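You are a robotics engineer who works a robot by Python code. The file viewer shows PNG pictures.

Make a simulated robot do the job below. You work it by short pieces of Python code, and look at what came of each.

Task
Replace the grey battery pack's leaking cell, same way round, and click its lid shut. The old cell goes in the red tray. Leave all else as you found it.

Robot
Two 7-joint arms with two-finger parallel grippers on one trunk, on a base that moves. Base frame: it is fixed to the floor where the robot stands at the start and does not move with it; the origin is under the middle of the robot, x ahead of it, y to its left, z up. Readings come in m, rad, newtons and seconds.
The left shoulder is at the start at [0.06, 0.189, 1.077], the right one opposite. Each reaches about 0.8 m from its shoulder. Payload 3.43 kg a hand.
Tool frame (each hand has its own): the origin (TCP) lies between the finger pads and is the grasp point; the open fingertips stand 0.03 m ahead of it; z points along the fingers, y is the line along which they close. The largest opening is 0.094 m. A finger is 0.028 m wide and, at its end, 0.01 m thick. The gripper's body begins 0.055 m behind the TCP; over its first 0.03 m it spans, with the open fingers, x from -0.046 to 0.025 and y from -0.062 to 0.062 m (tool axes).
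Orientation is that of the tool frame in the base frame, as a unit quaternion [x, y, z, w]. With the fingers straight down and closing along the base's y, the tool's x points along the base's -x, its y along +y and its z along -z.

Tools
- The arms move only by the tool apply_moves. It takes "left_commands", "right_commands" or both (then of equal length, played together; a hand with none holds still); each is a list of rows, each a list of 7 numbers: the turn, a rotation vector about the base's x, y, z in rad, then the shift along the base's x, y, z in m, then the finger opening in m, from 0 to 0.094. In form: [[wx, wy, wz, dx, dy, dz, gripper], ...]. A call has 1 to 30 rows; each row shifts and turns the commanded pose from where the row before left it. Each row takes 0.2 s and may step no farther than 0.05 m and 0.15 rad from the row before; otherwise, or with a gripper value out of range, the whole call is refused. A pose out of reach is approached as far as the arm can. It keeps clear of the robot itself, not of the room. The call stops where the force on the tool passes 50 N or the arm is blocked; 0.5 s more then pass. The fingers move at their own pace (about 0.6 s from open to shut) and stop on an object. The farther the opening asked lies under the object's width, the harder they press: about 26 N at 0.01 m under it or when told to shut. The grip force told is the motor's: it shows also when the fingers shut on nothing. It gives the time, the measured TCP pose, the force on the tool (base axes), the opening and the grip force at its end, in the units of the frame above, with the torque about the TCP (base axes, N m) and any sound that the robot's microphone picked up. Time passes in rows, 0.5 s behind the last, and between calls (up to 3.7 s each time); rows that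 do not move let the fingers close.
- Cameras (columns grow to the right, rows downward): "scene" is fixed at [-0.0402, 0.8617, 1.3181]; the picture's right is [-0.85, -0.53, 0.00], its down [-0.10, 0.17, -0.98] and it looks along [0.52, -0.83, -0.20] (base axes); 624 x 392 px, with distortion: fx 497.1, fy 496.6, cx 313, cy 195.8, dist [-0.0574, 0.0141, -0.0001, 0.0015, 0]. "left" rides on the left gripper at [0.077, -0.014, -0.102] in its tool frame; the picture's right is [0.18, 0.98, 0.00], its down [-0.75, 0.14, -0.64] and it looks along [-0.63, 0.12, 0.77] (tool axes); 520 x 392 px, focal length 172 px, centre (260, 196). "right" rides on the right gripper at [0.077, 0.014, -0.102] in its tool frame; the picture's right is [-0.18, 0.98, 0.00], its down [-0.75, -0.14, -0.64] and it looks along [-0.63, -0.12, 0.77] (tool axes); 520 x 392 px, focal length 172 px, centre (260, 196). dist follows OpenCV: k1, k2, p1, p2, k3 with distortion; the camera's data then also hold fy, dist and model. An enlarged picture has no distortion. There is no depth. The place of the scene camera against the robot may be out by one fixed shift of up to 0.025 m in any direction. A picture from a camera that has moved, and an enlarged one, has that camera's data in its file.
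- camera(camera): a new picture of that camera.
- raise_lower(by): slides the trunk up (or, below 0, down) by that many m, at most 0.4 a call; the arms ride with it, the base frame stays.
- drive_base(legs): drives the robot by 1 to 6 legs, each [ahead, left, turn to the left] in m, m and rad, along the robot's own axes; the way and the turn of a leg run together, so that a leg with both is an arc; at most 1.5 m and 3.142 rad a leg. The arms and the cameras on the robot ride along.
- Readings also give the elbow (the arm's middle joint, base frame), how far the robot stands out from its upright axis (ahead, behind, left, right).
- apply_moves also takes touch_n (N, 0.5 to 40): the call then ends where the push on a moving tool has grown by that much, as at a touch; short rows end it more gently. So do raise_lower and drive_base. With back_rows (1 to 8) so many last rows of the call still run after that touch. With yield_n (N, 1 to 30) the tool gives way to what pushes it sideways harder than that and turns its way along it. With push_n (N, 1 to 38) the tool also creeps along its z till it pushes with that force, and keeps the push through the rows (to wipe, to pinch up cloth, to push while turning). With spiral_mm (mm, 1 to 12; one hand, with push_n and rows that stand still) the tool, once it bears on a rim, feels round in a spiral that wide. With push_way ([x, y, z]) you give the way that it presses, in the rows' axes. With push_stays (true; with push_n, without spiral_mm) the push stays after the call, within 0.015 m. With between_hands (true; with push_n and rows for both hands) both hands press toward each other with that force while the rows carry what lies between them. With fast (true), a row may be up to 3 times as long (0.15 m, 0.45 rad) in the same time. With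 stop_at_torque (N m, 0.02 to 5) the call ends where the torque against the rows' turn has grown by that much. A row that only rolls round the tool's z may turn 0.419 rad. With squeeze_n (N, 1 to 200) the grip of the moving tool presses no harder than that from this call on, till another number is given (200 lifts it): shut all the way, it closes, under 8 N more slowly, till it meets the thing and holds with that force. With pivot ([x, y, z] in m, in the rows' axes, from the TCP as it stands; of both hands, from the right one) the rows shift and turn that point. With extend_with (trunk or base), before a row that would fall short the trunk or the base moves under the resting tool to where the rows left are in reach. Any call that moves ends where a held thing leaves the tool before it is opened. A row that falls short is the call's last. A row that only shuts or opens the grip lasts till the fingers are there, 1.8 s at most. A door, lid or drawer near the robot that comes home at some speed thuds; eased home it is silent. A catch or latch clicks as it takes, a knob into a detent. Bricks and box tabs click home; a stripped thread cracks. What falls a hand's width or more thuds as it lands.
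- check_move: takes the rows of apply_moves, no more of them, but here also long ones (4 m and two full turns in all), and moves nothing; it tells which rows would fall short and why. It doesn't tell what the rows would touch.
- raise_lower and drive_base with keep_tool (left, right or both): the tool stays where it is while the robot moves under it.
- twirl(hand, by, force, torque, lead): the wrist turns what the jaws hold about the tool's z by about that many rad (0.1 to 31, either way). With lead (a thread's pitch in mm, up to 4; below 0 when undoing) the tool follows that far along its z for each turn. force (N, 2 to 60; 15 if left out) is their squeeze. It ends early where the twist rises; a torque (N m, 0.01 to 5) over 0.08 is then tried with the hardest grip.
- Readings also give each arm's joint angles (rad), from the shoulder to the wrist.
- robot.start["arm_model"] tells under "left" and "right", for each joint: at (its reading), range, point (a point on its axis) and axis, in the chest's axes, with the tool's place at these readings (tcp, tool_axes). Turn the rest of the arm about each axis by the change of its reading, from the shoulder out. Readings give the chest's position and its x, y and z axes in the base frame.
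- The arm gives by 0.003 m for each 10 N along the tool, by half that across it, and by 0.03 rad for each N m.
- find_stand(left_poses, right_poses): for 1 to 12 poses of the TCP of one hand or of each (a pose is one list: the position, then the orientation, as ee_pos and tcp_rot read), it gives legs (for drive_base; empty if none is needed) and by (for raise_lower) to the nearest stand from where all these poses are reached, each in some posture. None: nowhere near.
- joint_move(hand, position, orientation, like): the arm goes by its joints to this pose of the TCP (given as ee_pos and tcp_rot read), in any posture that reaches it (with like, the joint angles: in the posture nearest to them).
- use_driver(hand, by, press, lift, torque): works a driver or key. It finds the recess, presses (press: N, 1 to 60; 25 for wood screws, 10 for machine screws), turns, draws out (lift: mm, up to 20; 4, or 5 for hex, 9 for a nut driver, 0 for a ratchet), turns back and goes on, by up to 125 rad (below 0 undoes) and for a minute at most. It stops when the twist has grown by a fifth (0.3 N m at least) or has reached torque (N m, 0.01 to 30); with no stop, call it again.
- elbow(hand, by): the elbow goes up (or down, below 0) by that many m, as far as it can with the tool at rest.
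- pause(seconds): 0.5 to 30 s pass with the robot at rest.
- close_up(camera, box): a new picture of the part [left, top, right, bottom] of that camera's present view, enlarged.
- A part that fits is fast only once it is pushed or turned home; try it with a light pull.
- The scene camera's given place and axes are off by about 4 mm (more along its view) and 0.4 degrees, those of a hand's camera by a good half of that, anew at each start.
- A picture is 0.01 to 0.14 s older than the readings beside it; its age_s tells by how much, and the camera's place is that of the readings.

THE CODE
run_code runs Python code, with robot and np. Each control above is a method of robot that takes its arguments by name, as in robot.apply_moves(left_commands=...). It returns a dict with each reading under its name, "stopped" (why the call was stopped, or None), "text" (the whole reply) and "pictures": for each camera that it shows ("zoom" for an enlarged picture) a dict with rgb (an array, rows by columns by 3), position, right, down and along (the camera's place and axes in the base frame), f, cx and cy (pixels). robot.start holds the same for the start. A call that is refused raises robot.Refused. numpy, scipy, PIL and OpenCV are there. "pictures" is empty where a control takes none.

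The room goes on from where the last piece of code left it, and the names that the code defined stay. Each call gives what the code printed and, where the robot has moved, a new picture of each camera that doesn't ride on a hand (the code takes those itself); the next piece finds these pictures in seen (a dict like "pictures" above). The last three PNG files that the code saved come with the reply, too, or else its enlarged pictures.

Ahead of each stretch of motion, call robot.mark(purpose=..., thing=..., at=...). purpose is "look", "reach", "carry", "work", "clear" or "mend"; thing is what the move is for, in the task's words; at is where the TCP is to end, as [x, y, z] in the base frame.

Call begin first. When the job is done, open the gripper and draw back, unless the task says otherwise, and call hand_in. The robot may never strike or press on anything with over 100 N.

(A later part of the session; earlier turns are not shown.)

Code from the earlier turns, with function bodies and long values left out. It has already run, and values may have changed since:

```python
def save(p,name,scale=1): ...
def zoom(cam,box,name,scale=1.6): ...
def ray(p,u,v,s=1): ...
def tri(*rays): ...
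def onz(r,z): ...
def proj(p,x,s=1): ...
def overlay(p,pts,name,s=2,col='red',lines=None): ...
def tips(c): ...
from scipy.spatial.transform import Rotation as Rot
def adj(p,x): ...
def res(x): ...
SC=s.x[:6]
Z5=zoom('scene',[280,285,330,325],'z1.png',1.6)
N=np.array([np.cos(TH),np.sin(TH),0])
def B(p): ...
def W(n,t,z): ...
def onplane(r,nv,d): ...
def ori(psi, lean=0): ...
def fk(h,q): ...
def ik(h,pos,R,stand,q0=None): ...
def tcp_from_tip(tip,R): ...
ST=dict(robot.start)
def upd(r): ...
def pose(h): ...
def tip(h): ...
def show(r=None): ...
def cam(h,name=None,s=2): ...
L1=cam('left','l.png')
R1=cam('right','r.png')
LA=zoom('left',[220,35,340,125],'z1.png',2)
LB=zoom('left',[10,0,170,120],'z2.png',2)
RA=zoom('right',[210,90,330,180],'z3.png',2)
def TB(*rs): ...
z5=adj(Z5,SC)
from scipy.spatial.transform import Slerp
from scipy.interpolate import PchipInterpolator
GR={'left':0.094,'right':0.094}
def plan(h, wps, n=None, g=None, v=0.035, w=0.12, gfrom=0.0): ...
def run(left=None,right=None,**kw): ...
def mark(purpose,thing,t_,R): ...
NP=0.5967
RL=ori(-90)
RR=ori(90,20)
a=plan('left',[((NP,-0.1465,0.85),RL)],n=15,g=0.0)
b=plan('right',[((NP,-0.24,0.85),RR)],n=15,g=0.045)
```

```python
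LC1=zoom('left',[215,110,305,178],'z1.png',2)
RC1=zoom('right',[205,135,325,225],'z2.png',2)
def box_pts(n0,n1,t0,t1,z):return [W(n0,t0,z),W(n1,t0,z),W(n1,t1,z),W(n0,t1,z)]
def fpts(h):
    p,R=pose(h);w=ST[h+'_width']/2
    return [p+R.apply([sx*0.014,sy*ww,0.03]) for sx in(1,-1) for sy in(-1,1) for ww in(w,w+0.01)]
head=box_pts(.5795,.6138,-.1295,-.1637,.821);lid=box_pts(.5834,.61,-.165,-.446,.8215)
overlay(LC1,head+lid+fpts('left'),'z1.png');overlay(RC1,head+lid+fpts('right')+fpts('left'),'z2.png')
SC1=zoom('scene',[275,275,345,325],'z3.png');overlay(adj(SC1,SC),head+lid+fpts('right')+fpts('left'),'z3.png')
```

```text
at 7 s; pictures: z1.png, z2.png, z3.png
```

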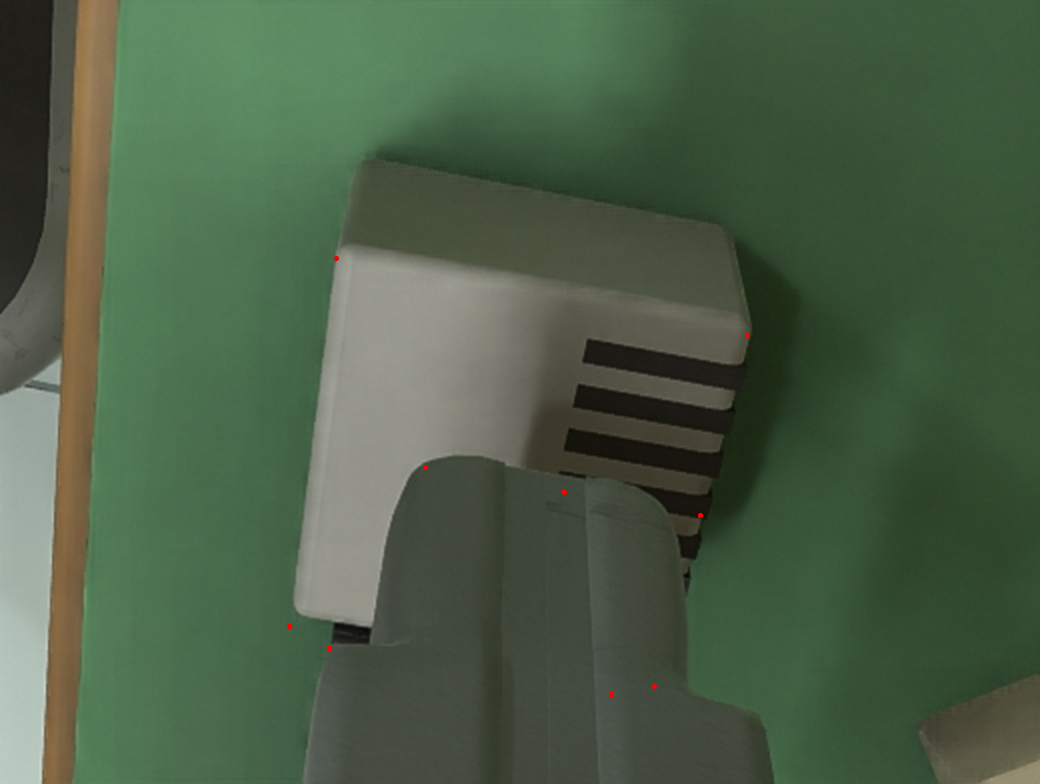

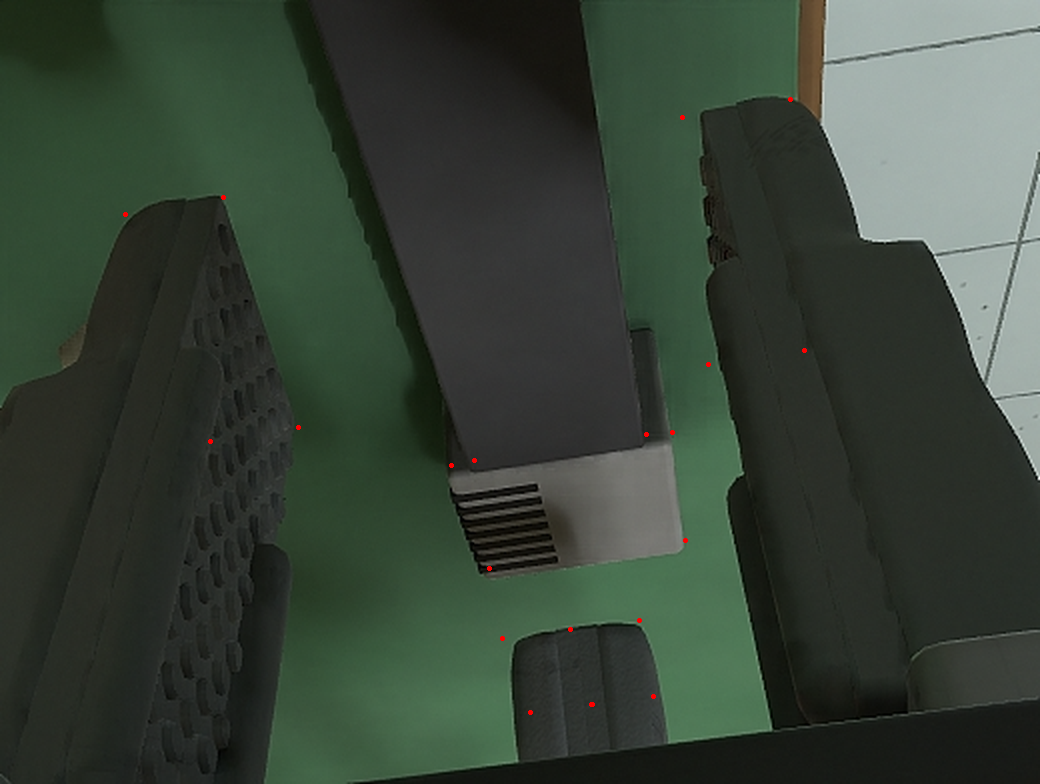

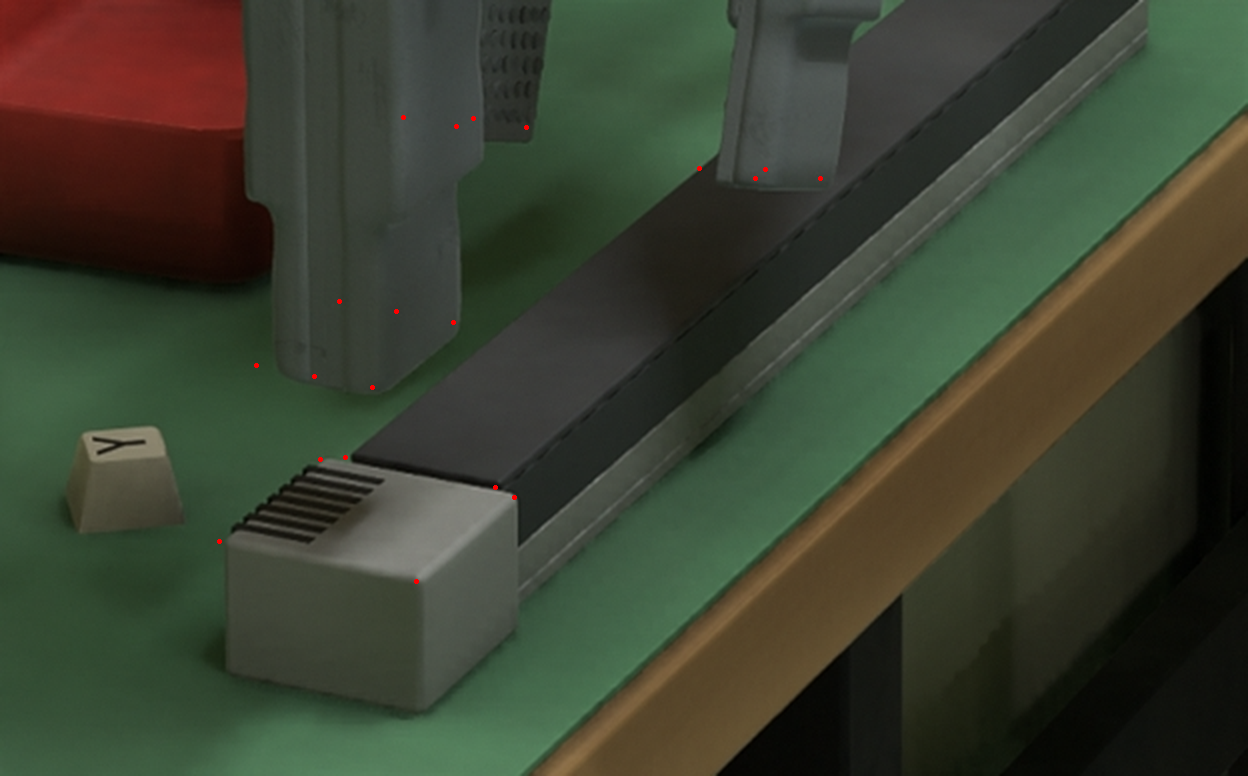

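```python
mark('reach',"grey battery pack",(0.5972,-0.1465,0.821),RL)
r=run(left=plan('left',[((0.5972,-0.1465,0.818),RL)],n=6),touch_n=3)
```

```text
stopped: stopped in row 6 (left hand): the force on the tool changed by as much as was asked; the commanded pose now lies on the row's line, as far along as the tool got {'time': 8.5, "left joints allow a turn about the tool's z of": [1.745, -4.189], 'stopped in row 6 (left hand)': "the force on the tool changed by as much as was asked; the commanded pose now lies on the row's line, as far along as the tool got"}
left tip [ 0.5974 -0.1474  0.8231] z [-0.003  0.    -1.   ] y [ 1.    -0.    -0.003] F [-0.5 -1.  -0.7] M [-0.01 -0.03  0.01] w 0.0001 g 20.3 q [-0.304, 0.298, 0.527, 2.042, 0.0, 0.276, -1.267]
right tip [ 0.5981 -0.2393  0.8492] z [-0.     0.342 -0.94 ] y [-1.     0.005  0.002] F [-0.3 -0.1 -0.2] M [-0.03 -0.04  0.01] w 0.0445 g 0.1 q [-0.398, 0.079, 0.846, 1.794, 0.873, 0.422, -1.972]
at 8 s; pictures: scene
```

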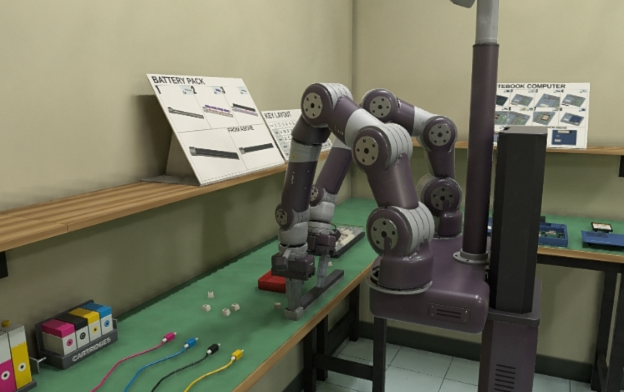

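```python
def still(h,n,g=None):return [[0,0,0,0,0,0,GR[h] if g is None else g]]*n
mark('work',"grey battery pack",(0.5974,-0.147,0.822),RL)
r=run(left=still('left',3),push_n=25,push_stays=True)
mark('reach',"grey battery pack's lid",(NP,-0.218,0.8176),RR)
r=run(right=plan('right',[((NP+0.0005,-0.218,0.8176),RR)],n=4))
SC1=zoom('scene',[275,275,345,325],'z1.png');RC1=zoom('right',[205,125,325,215],'z2.png',2)
```

```text
stopped: None {'time': 9.2, "left joints allow a turn about the tool's z of": [1.745, -4.189]}
left tip [ 0.5977 -0.1471  0.823 ] z [ 0.004 -0.002 -1.   ] y [ 1.    -0.     0.004] F [-0.1  2.3 25.1] M [-0.04  0.14  0.01] w 0.0001 g 20.7 q [-0.302, 0.3, 0.531, 2.04, 0.002, 0.265, -1.272]
right tip [ 0.5965 -0.2401  0.8484] z [ 0.001  0.343 -0.939] y [-1.     0.005  0.001] F [-0.7  0.8 -0.8] M [0.   0.02 0.01] w 0.0445 g 0.2 q [-0.398, 0.08, 0.85, 1.791, 0.876, 0.421, -1.976]
stopped: None {'time': 11.1, "right joints allow a turn about the tool's z of": [2.443, -1.396]}
left tip [ 0.5977 -0.1471  0.823 ] z [ 0.004 -0.002 -1.   ] y [ 1.    -0.     0.004] F [-0.1  0.9 24.2] M [ 0.    0.09 -0.03] w 0.0001 g 20.2 q [-0.302, 0.3, 0.531, 2.04, 0.002, 0.267, -1.272]
right tip [ 0.5984 -0.2176  0.8161] z [ 0.001  0.343 -0.939] y [-1.     0.005  0.001] F [-0.1 -0.3  0.2] M [-0.   -0.02  0.  ] w 0.0445 g 0.1 q [-0.461, 0.154, 0.935, 1.674, 0.979, 0.377, -2.025]
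at 11 s; pictures: scene, z1.png, z2.png
```

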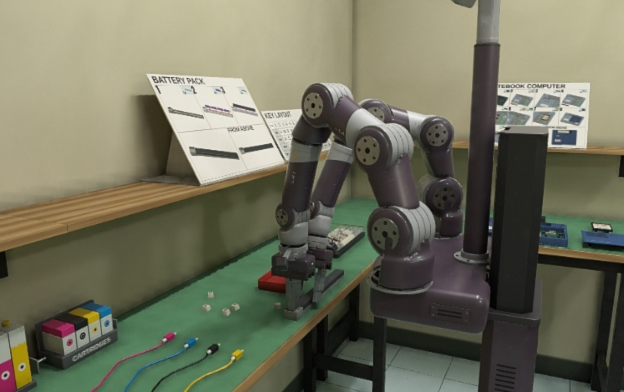

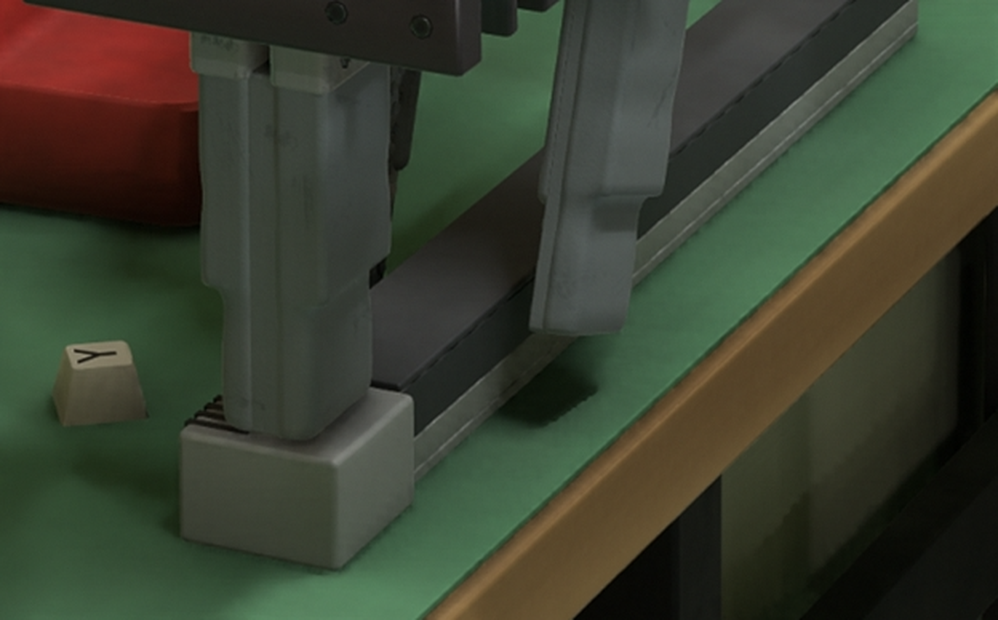

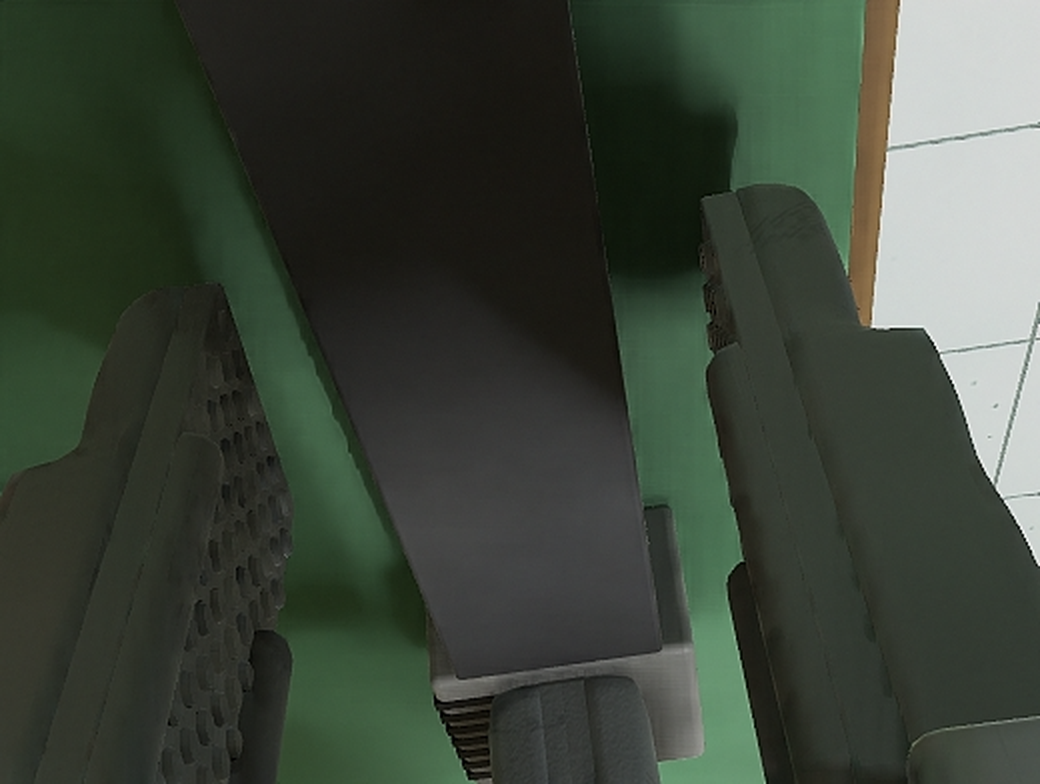

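```python
r=run(right=[[0,0,0,0,0,0.001,0.03],[0,0,0,0,0,0,0.0]])
SC1=zoom('scene',[285,280,335,315],'z1.png');RC1=zoom('right',[205,125,325,215],'z2.png',2)
LIDP=pose('right');LIDTIP=B(tip('right'))
```

```text
stopped: None {'time': 11.9, "right joints allow a turn about the tool's z of": [2.443, -1.396], 'heard': 'pop'}
left tip [ 0.5977 -0.1471  0.823 ] z [ 0.004 -0.002 -1.   ] y [ 1.    -0.     0.004] F [-0.4  1.  23.7] M [ 0.02  0.1  -0.01] w 0.0001 g 20.5 q [-0.302, 0.3, 0.531, 2.04, 0.003, 0.267, -1.272]
right tip [ 0.5984 -0.2179  0.8196] z [-0.001  0.342 -0.94 ] y [-1.    -0.002  0.001] F [-0.3  0.2  0.6] M [ 0.05  0.02 -0.03] w 0.0265 g 25.9 q [-0.461, 0.15, 0.927, 1.679, 0.969, 0.38, -2.019]
at 12 s; pictures: scene, z1.png, z2.png
```

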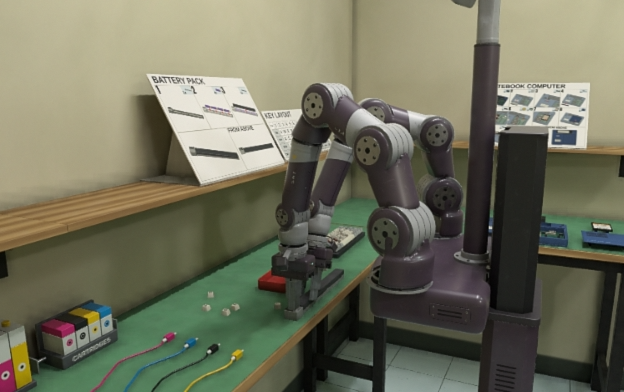

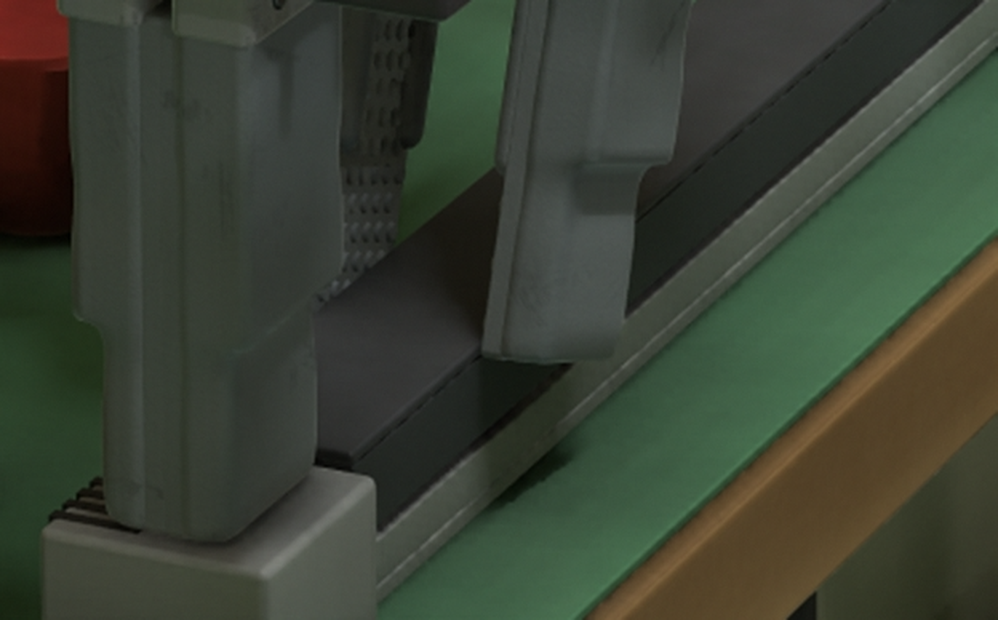

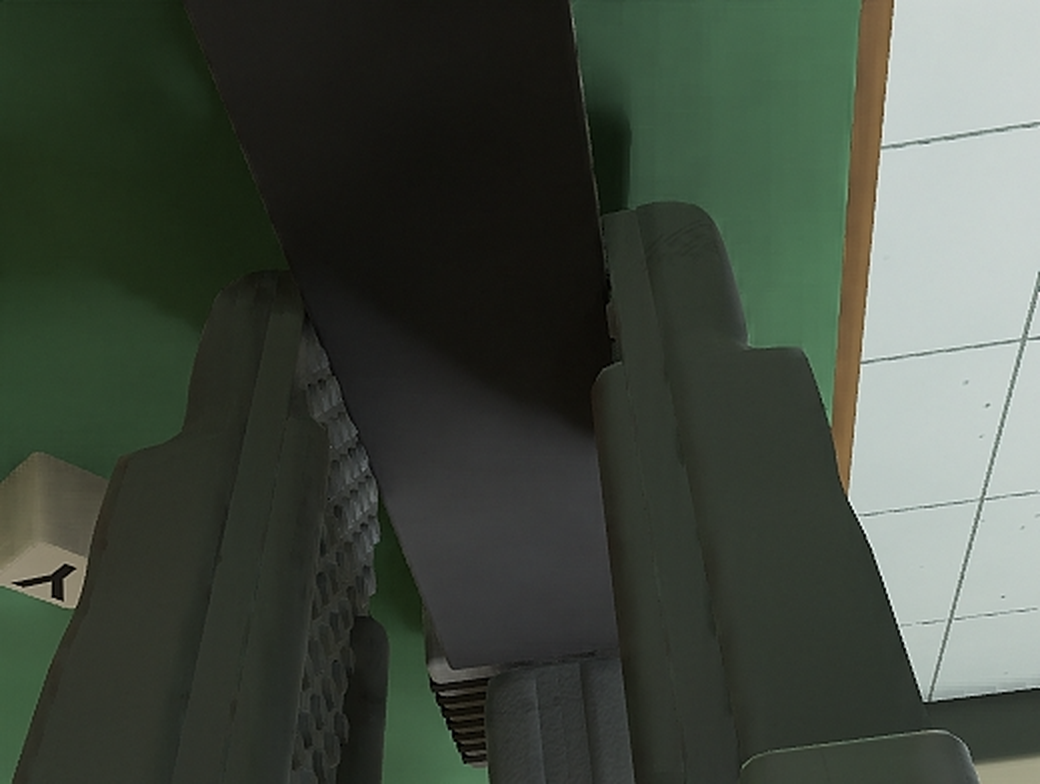

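```python
mark('work',"grey battery pack's lid",(0.5984,-0.218,0.845),RR)
r=run(right=[[0,0,0,0,0,d,0] for d in (0.002,0.003,0.005,0.005,0.005,0.005)],touch_n=15)
SC1=zoom('scene',[275,255,365,325],'z1.png');R3=cam('right','r.png')
```

```text
stopped: None {'time': 13.6, "right joints allow a turn about the tool's z of": [2.443, -1.396]}
left tip [ 0.5977 -0.1471  0.823 ] z [ 0.004 -0.002 -1.   ] y [ 1.    -0.     0.004] F [-0.2  1.1 24. ] M [ 0.    0.11 -0.02] w 0.0001 g 21.0 q [-0.302, 0.298, 0.531, 2.04, 0.003, 0.267, -1.274]
right tip [ 0.5972 -0.2176  0.845 ] z [ 0.     0.343 -0.939] y [-1. -0. -0.] F [ 0.3  0.5 -0.1] M [-0.01 -0.01 -0.03] w 0.0265 g 25.6 q [-0.461, 0.119, 0.838, 1.754, 0.876, 0.41, -1.918]
at 14 s; pictures: scene, z1.png, r.png
```

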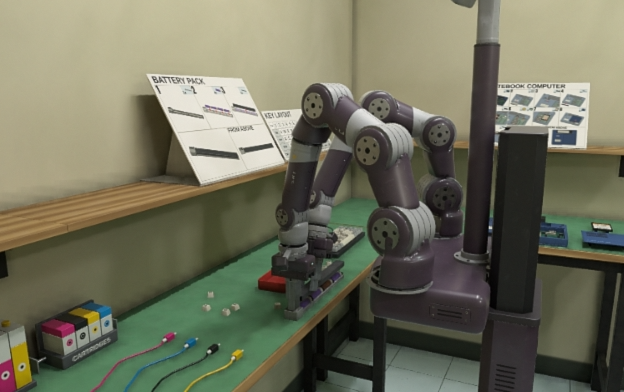

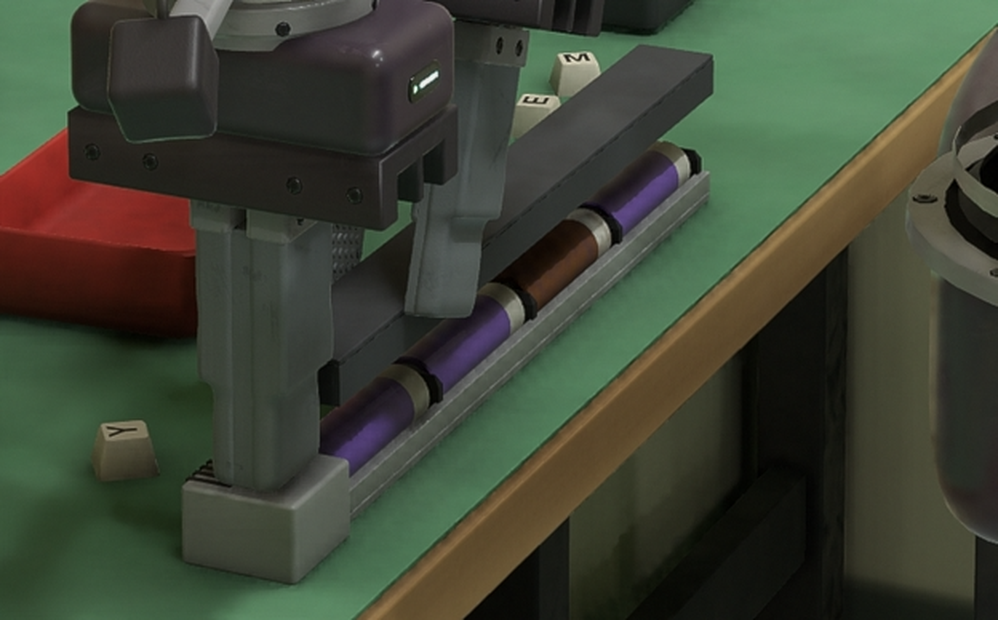

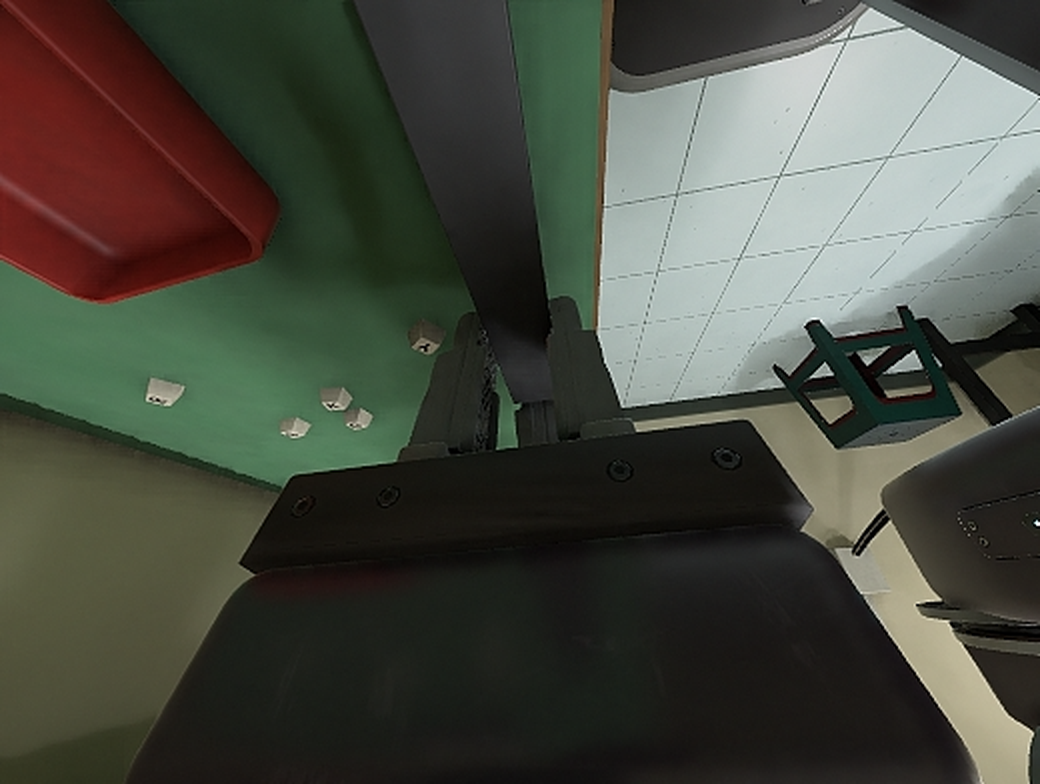

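```python
mark('carry',"grey battery pack's lid",(0.60,-0.535,0.8096),RR)
rows=plan('right',[((0.60,-0.50,0.846),RR),((0.60,-0.535,0.835),RR),((0.60,-0.535,0.819),RR)])
print(len(rows),robot.check_move(right_commands=rows)['text'])
r=run(right=rows)
r=run(right=plan('right',[((0.60,-0.535,0.8075),RR)],n=5),touch_n=2.5)
SC1=zoom('scene',[315,230,395,300],'z1.png');R3=cam('right','r.png')
```

```text
11 every row is in reach
stopped: None {'time': 16.3, "right joints allow a turn about the tool's z of": [5.585, -0.524]}
left tip [ 0.5976 -0.1472  0.823 ] z [ 0.003 -0.    -1.   ] y [ 1.    -0.     0.003] F [ 0.8  2.9 23.4] M [0.04 0.12 0.  ] w 0.0001 g 20.5 q [-0.3, 0.288, 0.557, 2.025, -0.003, 0.271, -1.267]
right tip [ 0.6    -0.5352  0.8185] z [ 0.002  0.342 -0.94 ] y [-1.    -0.    -0.002] F [-0.1  0.  -0.7] M [-0.03 -0.02 -0.02] w 0.0265 g 25.8 q [0.559, 0.222, 0.892, 1.609, 0.489, 0.668, -2.553]
stopped: stopped in row 5 (right hand): the force on the tool changed by as much as was asked; the commanded pose now lies on the row's line, as far along as the tool got {'time': 18.0, "right joints allow a turn about the tool's z of": [5.76, -0.524], 'stopped in row 5 (right hand)': "the force on the tool changed by as much as was asked; the commanded pose now lies on the row's line, as far along as the tool got"}
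left tip [ 0.5976 -0.1472  0.823 ] z [ 0.003 -0.    -1.   ] y [ 1.    -0.     0.003] F [-0.5  4.  25.1] M [0.05 0.1  0.01] w 0.0001 g 20.2 q [-0.302, 0.288, 0.557, 2.025, -0.003, 0.271, -1.267]
right tip [ 0.602  -0.5348  0.8082] z [-0.001  0.345 -0.939] y [-1.    -0.002  0.001] F [-0.3  0.5  0.8] M [0.12 0.02 0.03] w 0.0265 g 25.7 q [0.557, 0.25, 0.904, 1.59, 0.499, 0.653, -2.567]
at 18 s; pictures: scene, z1.png, r.png
```

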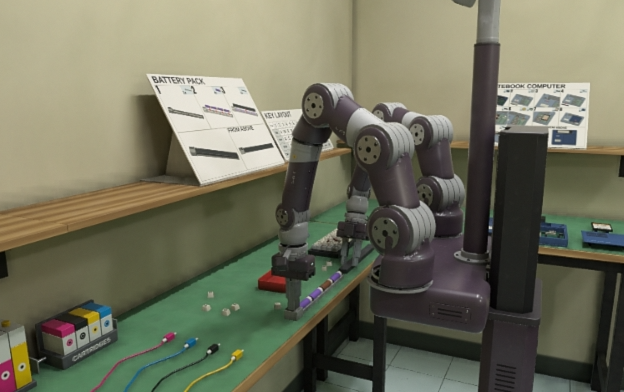

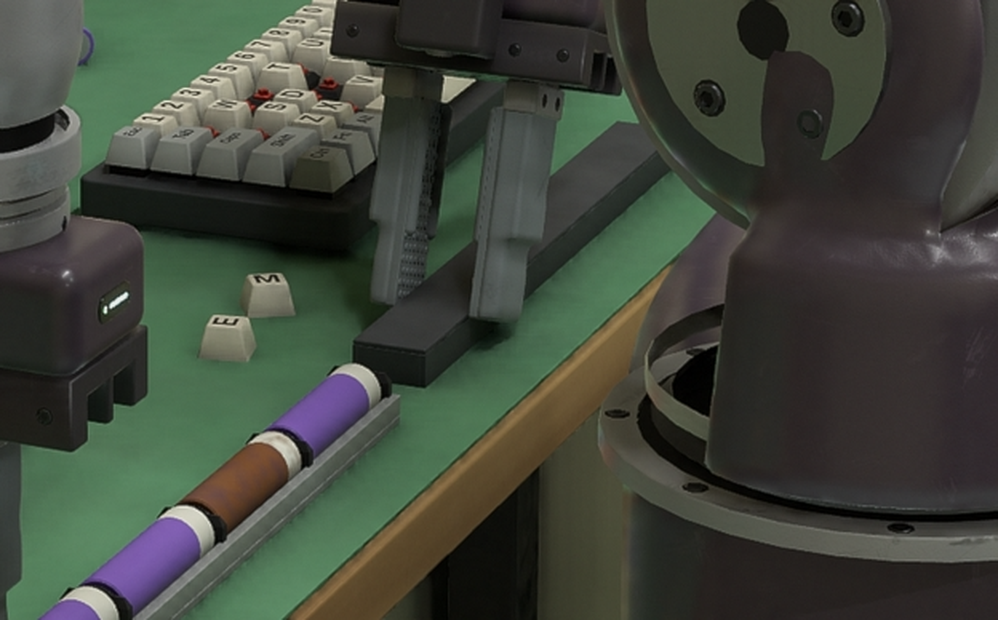

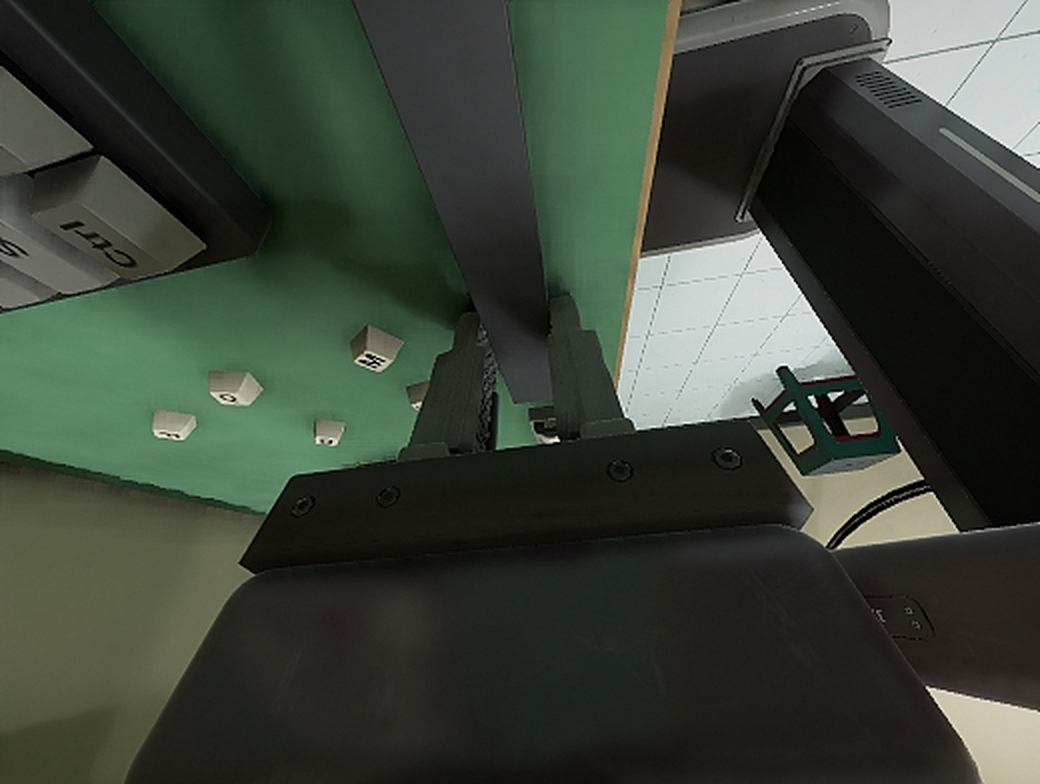

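```python
LIDDOWN=B(tip('right'))
RV=ori(90,0)
mark('clear',"grey battery pack's lid",(0.601,-0.533,0.84),RR)
r=run(right=still('right',1,0.04))
mark('reach',"leaking cell",(0.5975,-0.34,0.84),RV)
rows=plan('right',[((0.601,-0.53,0.842),ori(90,17)),((0.598,-0.38,0.852),ori(90,2)),((0.5975,-0.34,0.842),RV)])
r=run(right=rows)
R4=cam('right','r.png');RD1=zoom('right',[180,70,330,183],'z1.png',2);SD1=zoom('scene',[295,260,355,305],'z2.png',2)
```

```text
stopped: None {'time': 18.6, "right joints allow a turn about the tool's z of": [5.76, -0.524]}
left tip [ 0.5976 -0.1472  0.823 ] z [ 0.003 -0.    -1.   ] y [ 1.    -0.     0.003] F [-1.1  2.6 24.9] M [0.07 0.09 0.01] w 0.0001 g 20.8 q [-0.302, 0.288, 0.557, 2.025, -0.003, 0.271, -1.267]
right tip [ 0.6021 -0.5347  0.8083] z [-0.001  0.345 -0.939] y [-1.    -0.002  0.001] F [0.6 0.4 0.2] M [-0.01  0.   -0.01] w 0.0401 g 0.1 q [0.557, 0.248, 0.904, 1.59, 0.501, 0.654, -2.569]
stopped: None {'time': 20.5, "right joints allow a turn about the tool's z of": [4.189, -1.745]}
left tip [ 0.5977 -0.1471  0.823 ] z [ 0.004 -0.002 -1.   ] y [ 1.    -0.     0.004] F [ 0.1  1.6 23.6] M [0.04 0.06 0.  ] w 0.0001 g 20.0 q [-0.302, 0.288, 0.557, 2.025, 0.002, 0.271, -1.272]
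right tip [ 0.5985 -0.3405  0.8413] z [ 0.001 -0.01  -1.   ] y [-1.     0.003 -0.001] F [ 0.5  0.2 -0.3] M [ 0.01 -0.    0.  ] w 0.0401 g 0.1 q [-0.339, 0.093, 0.778, 1.862, -0.021, 0.412, -1.21]
at 21 s; pictures: scene, r.png, z1.png, z2.png
```

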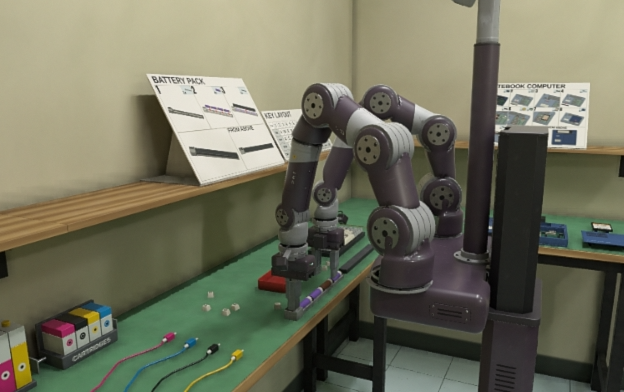

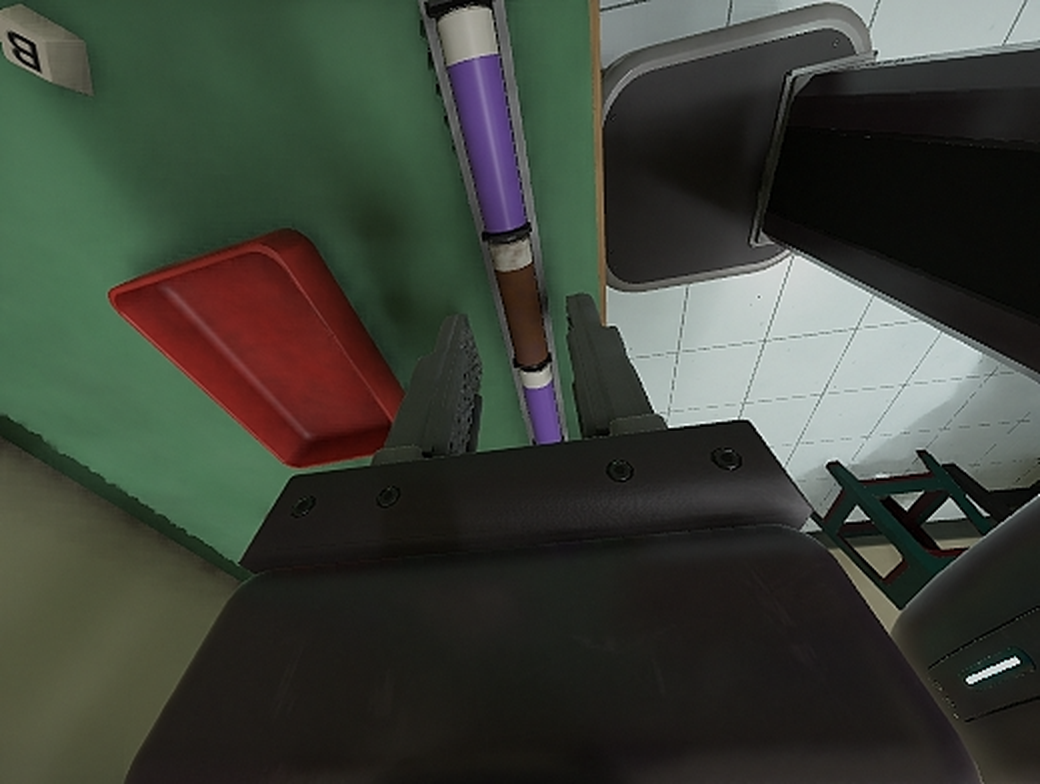

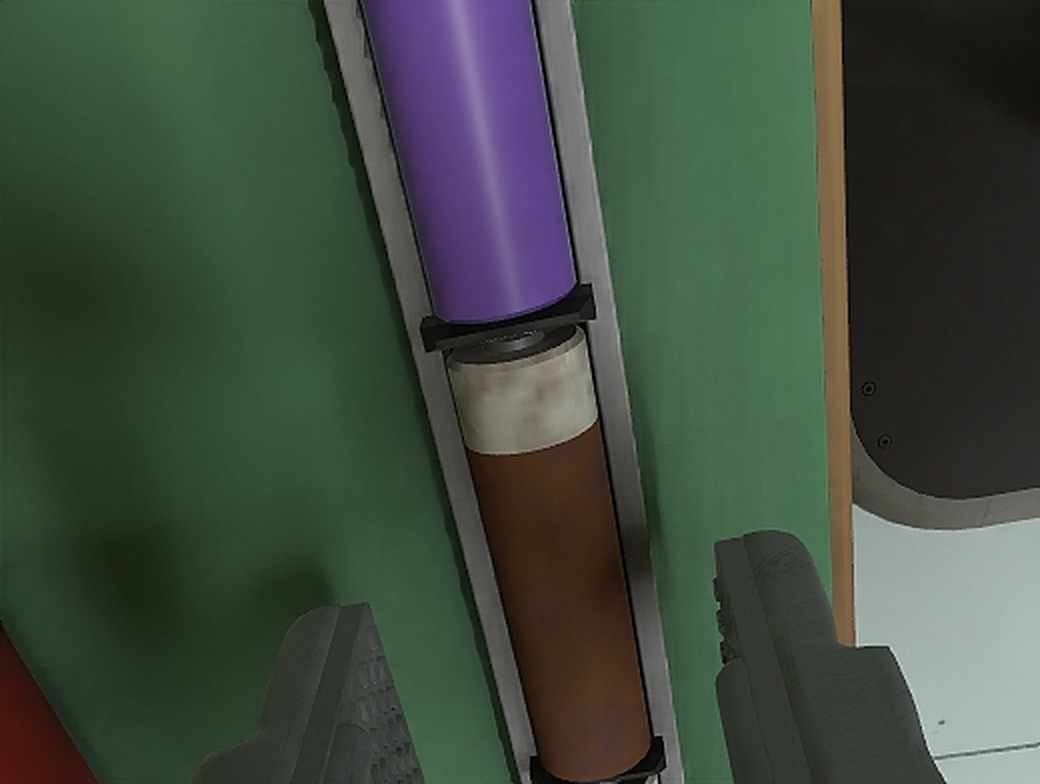

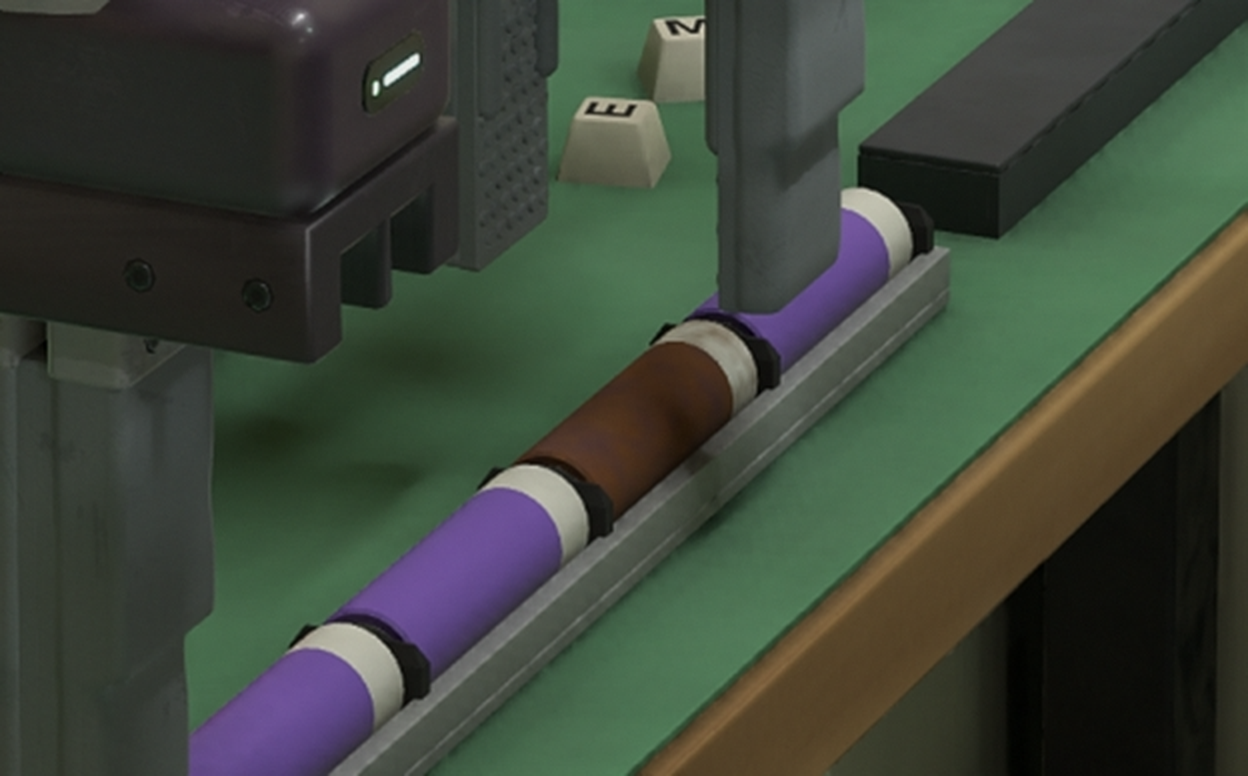

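```python
RD2=zoom('right',[215,110,325,193],'z1.png',2)
sd=adj(SD1,SC)
print('finger pred',[proj(sd,x,2) for x in fpts('right')])
for n,uv in [('wall top far',(948,249)),('floor line far',(948,290)),('bottom far',(948,304))]:print(n,B(onplane(ray(sd,*uv,2),N,0.5834)))
for n,uv,z in [('outer L',(327,5),.8095),('outer R',(571,5),.8095),('outer L',(500,700),.8095),('outer R',(671,700),.8095),('cell L',(468,450),.8115),('cell R',(599,420),.8115),('div L',(423,338),.817),('div R',(595,306),.817),('div2 L',(530,778),.817),('div2 R',(665,756),.817)]:print(n,B(onz(ray(RD1,*uv,2),z)))
print([ (np.round(B(x),4),proj(RD1,x,2)) for x in fpts('right')[:4]])
for uv in [(367,603),(715,541)]:print('finger',B(onz(ray(RD1,*uv,2),.8414)))
```

```text
finger pred [array([541.2062, 208.7633]), array([485.3629, 199.6387]), array([768.5226, 245.9064]), array([826.0694, 255.3095]), array([469.5047, 265.6747]), array([412.8644, 256.2121]), array([700.1289, 304.2038]), array([758.5293, 313.9605])]
wall top far [ 0.5834 -0.4479  0.8085]
floor line far [ 0.5834 -0.4482  0.8009]
bottom far [ 0.5834 -0.4483  0.7984]
outer L [ 0.6109 -0.4094  0.8095]
outer R [ 0.584  -0.4043  0.8095]
outer L [ 0.6112 -0.3178  0.8095]
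outer R [ 0.5843 -0.3127  0.8095]
cell L [ 0.6067 -0.3585  0.8115]
cell R [ 0.5884 -0.3591  0.8115]
div L [ 0.6082 -0.3751  0.817 ]
div R [ 0.5865 -0.3747  0.817 ]
div2 L [ 0.6083 -0.3072  0.817 ]
div2 R [ 0.5865 -0.3074  0.817 ]
[(array([ 0.6185, -0.3545,  0.8415]), array([366.1171, 589.8122])), (array([ 0.6285, -0.3546,  0.8415]), array([286.8689, 603.7732])), (array([ 0.5784, -0.3544,  0.8414]), array([697.123 , 531.4994])), (array([ 0.5684, -0.3544,  0.8414]), array([783.131 , 516.3475]))]
finger [ 0.6189 -0.3528  0.8414]
finger [ 0.5765 -0.3529  0.8414]
at 21 s; pictures: z1.png
```

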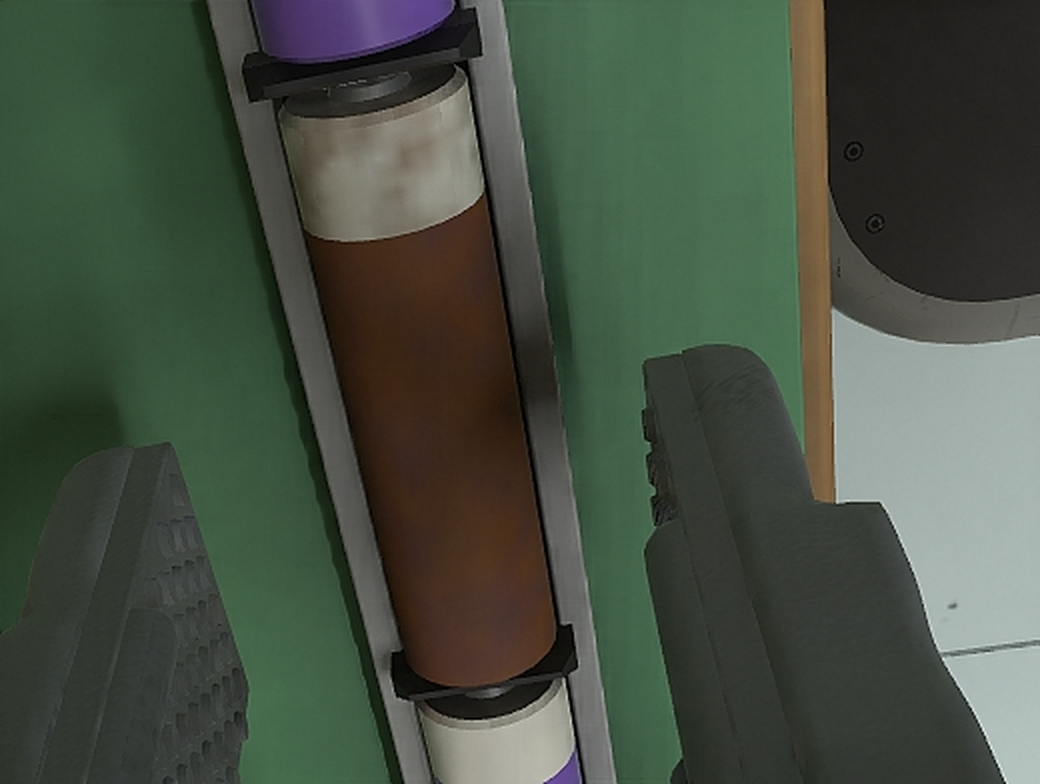

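```python
mark('reach',"leaking cell",(0.5983,-0.341,0.8095),RV)
r=run(right=plan('right',[((0.5983,-0.341,0.806),RV)],n=9,g=0.0225),touch_n=3)
RD3=zoom('right',[215,110,325,193],'z1.png',2);SD1=zoom('scene',[305,270,345,300],'z2.png',1.6)
```

```text
stopped: stopped in row 9 (right hand): the force on the tool changed by as much as was asked; the commanded pose now lies on the row's line, as far along as the tool got {'time': 23.1, "right joints allow a turn about the tool's z of": [4.189, -1.745], 'stopped in row 9 (right hand)': "the force on the tool changed by as much as was asked; the commanded pose now lies on the row's line, as far along as the tool got"}
left tip [ 0.5976 -0.1472  0.823 ] z [ 0.003 -0.    -1.   ] y [ 1.    -0.     0.003] F [-0.3  0.8 24.1] M [ 0.06  0.1  -0.04] w 0.0001 g 20.5 q [-0.302, 0.288, 0.555, 2.023, -0.003, 0.271, -1.267]
right tip [ 0.5966 -0.3416  0.8097] z [ 0.002  0.004 -1.   ] y [-1.     0.003 -0.002] F [0.4 0.2 0.9] M [-0.   -0.01  0.02] w 0.0221 g 0.2 q [-0.33, 0.164, 0.833, 1.831, 0.01, 0.311, -1.248]
at 23 s; pictures: scene, z1.png, z2.png
```

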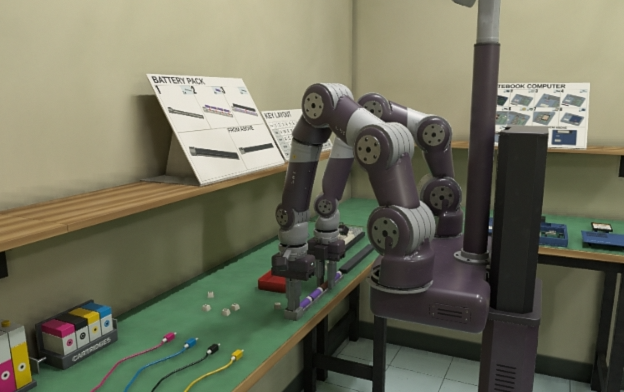

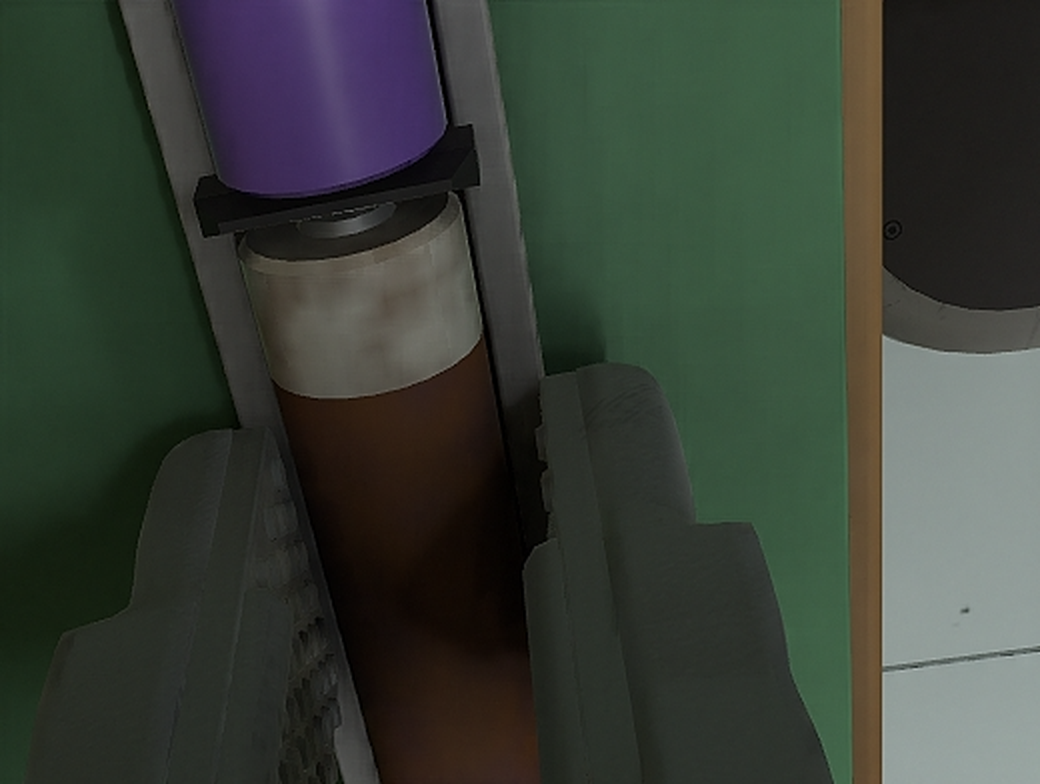

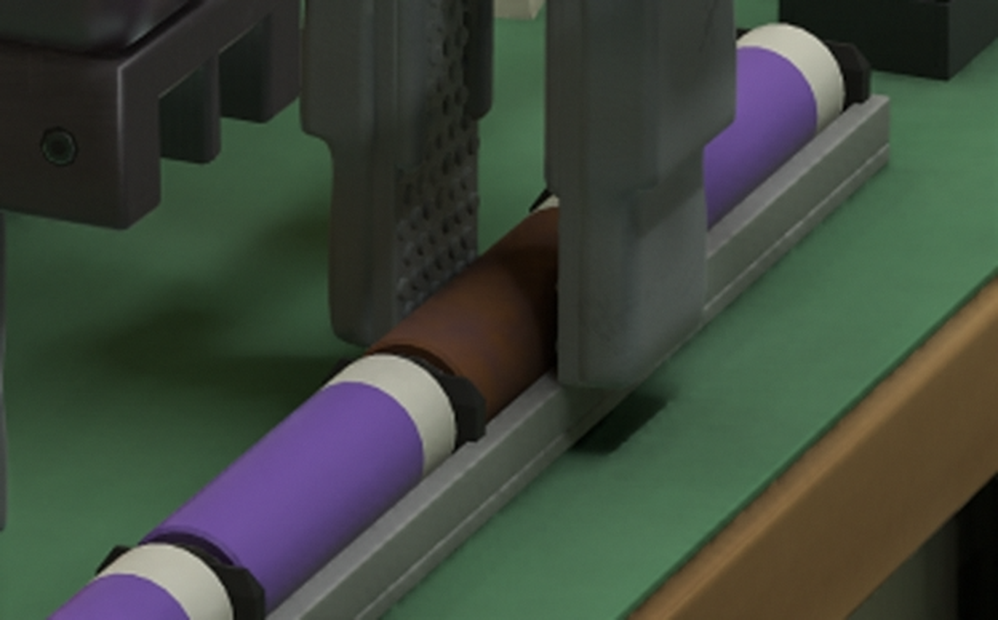

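```python
def row(dn=0,dt=0,dz=0,g=0.0):return [0,0,0,*map(float,W(dn,dt,dz)),g]
r=run(right=[row(0.0012,0,0.0002,0.0225),row(g=0.0)])
RD4=zoom('right',[215,110,325,193],'z1.png',2);SD1=zoom('scene',[305,270,345,300],'z2.png',1.6)
OLDTIP=B(tip('right'))
```

```text
stopped: None {'time': 23.8, "right joints allow a turn about the tool's z of": [4.189, -1.745]}
left tip [ 0.5976 -0.1472  0.823 ] z [ 0.003 -0.    -1.   ] y [ 1.    -0.     0.003] F [-0.5  1.9 23.5] M [0.   0.11 0.02] w 0.0001 g 20.5 q [-0.302, 0.288, 0.555, 2.023, -0.003, 0.271, -1.267]
right tip [ 0.5985 -0.3402  0.8104] z [ 0.003  0.005 -1.   ] y [-1.    -0.005 -0.003] F [-0.6  0.2  1.2] M [-0.03  0.04  0.01] w 0.017 g 26.1 q [-0.33, 0.168, 0.829, 1.826, 0.01, 0.316, -1.257]
at 24 s; pictures: scene, z1.png, z2.png
```

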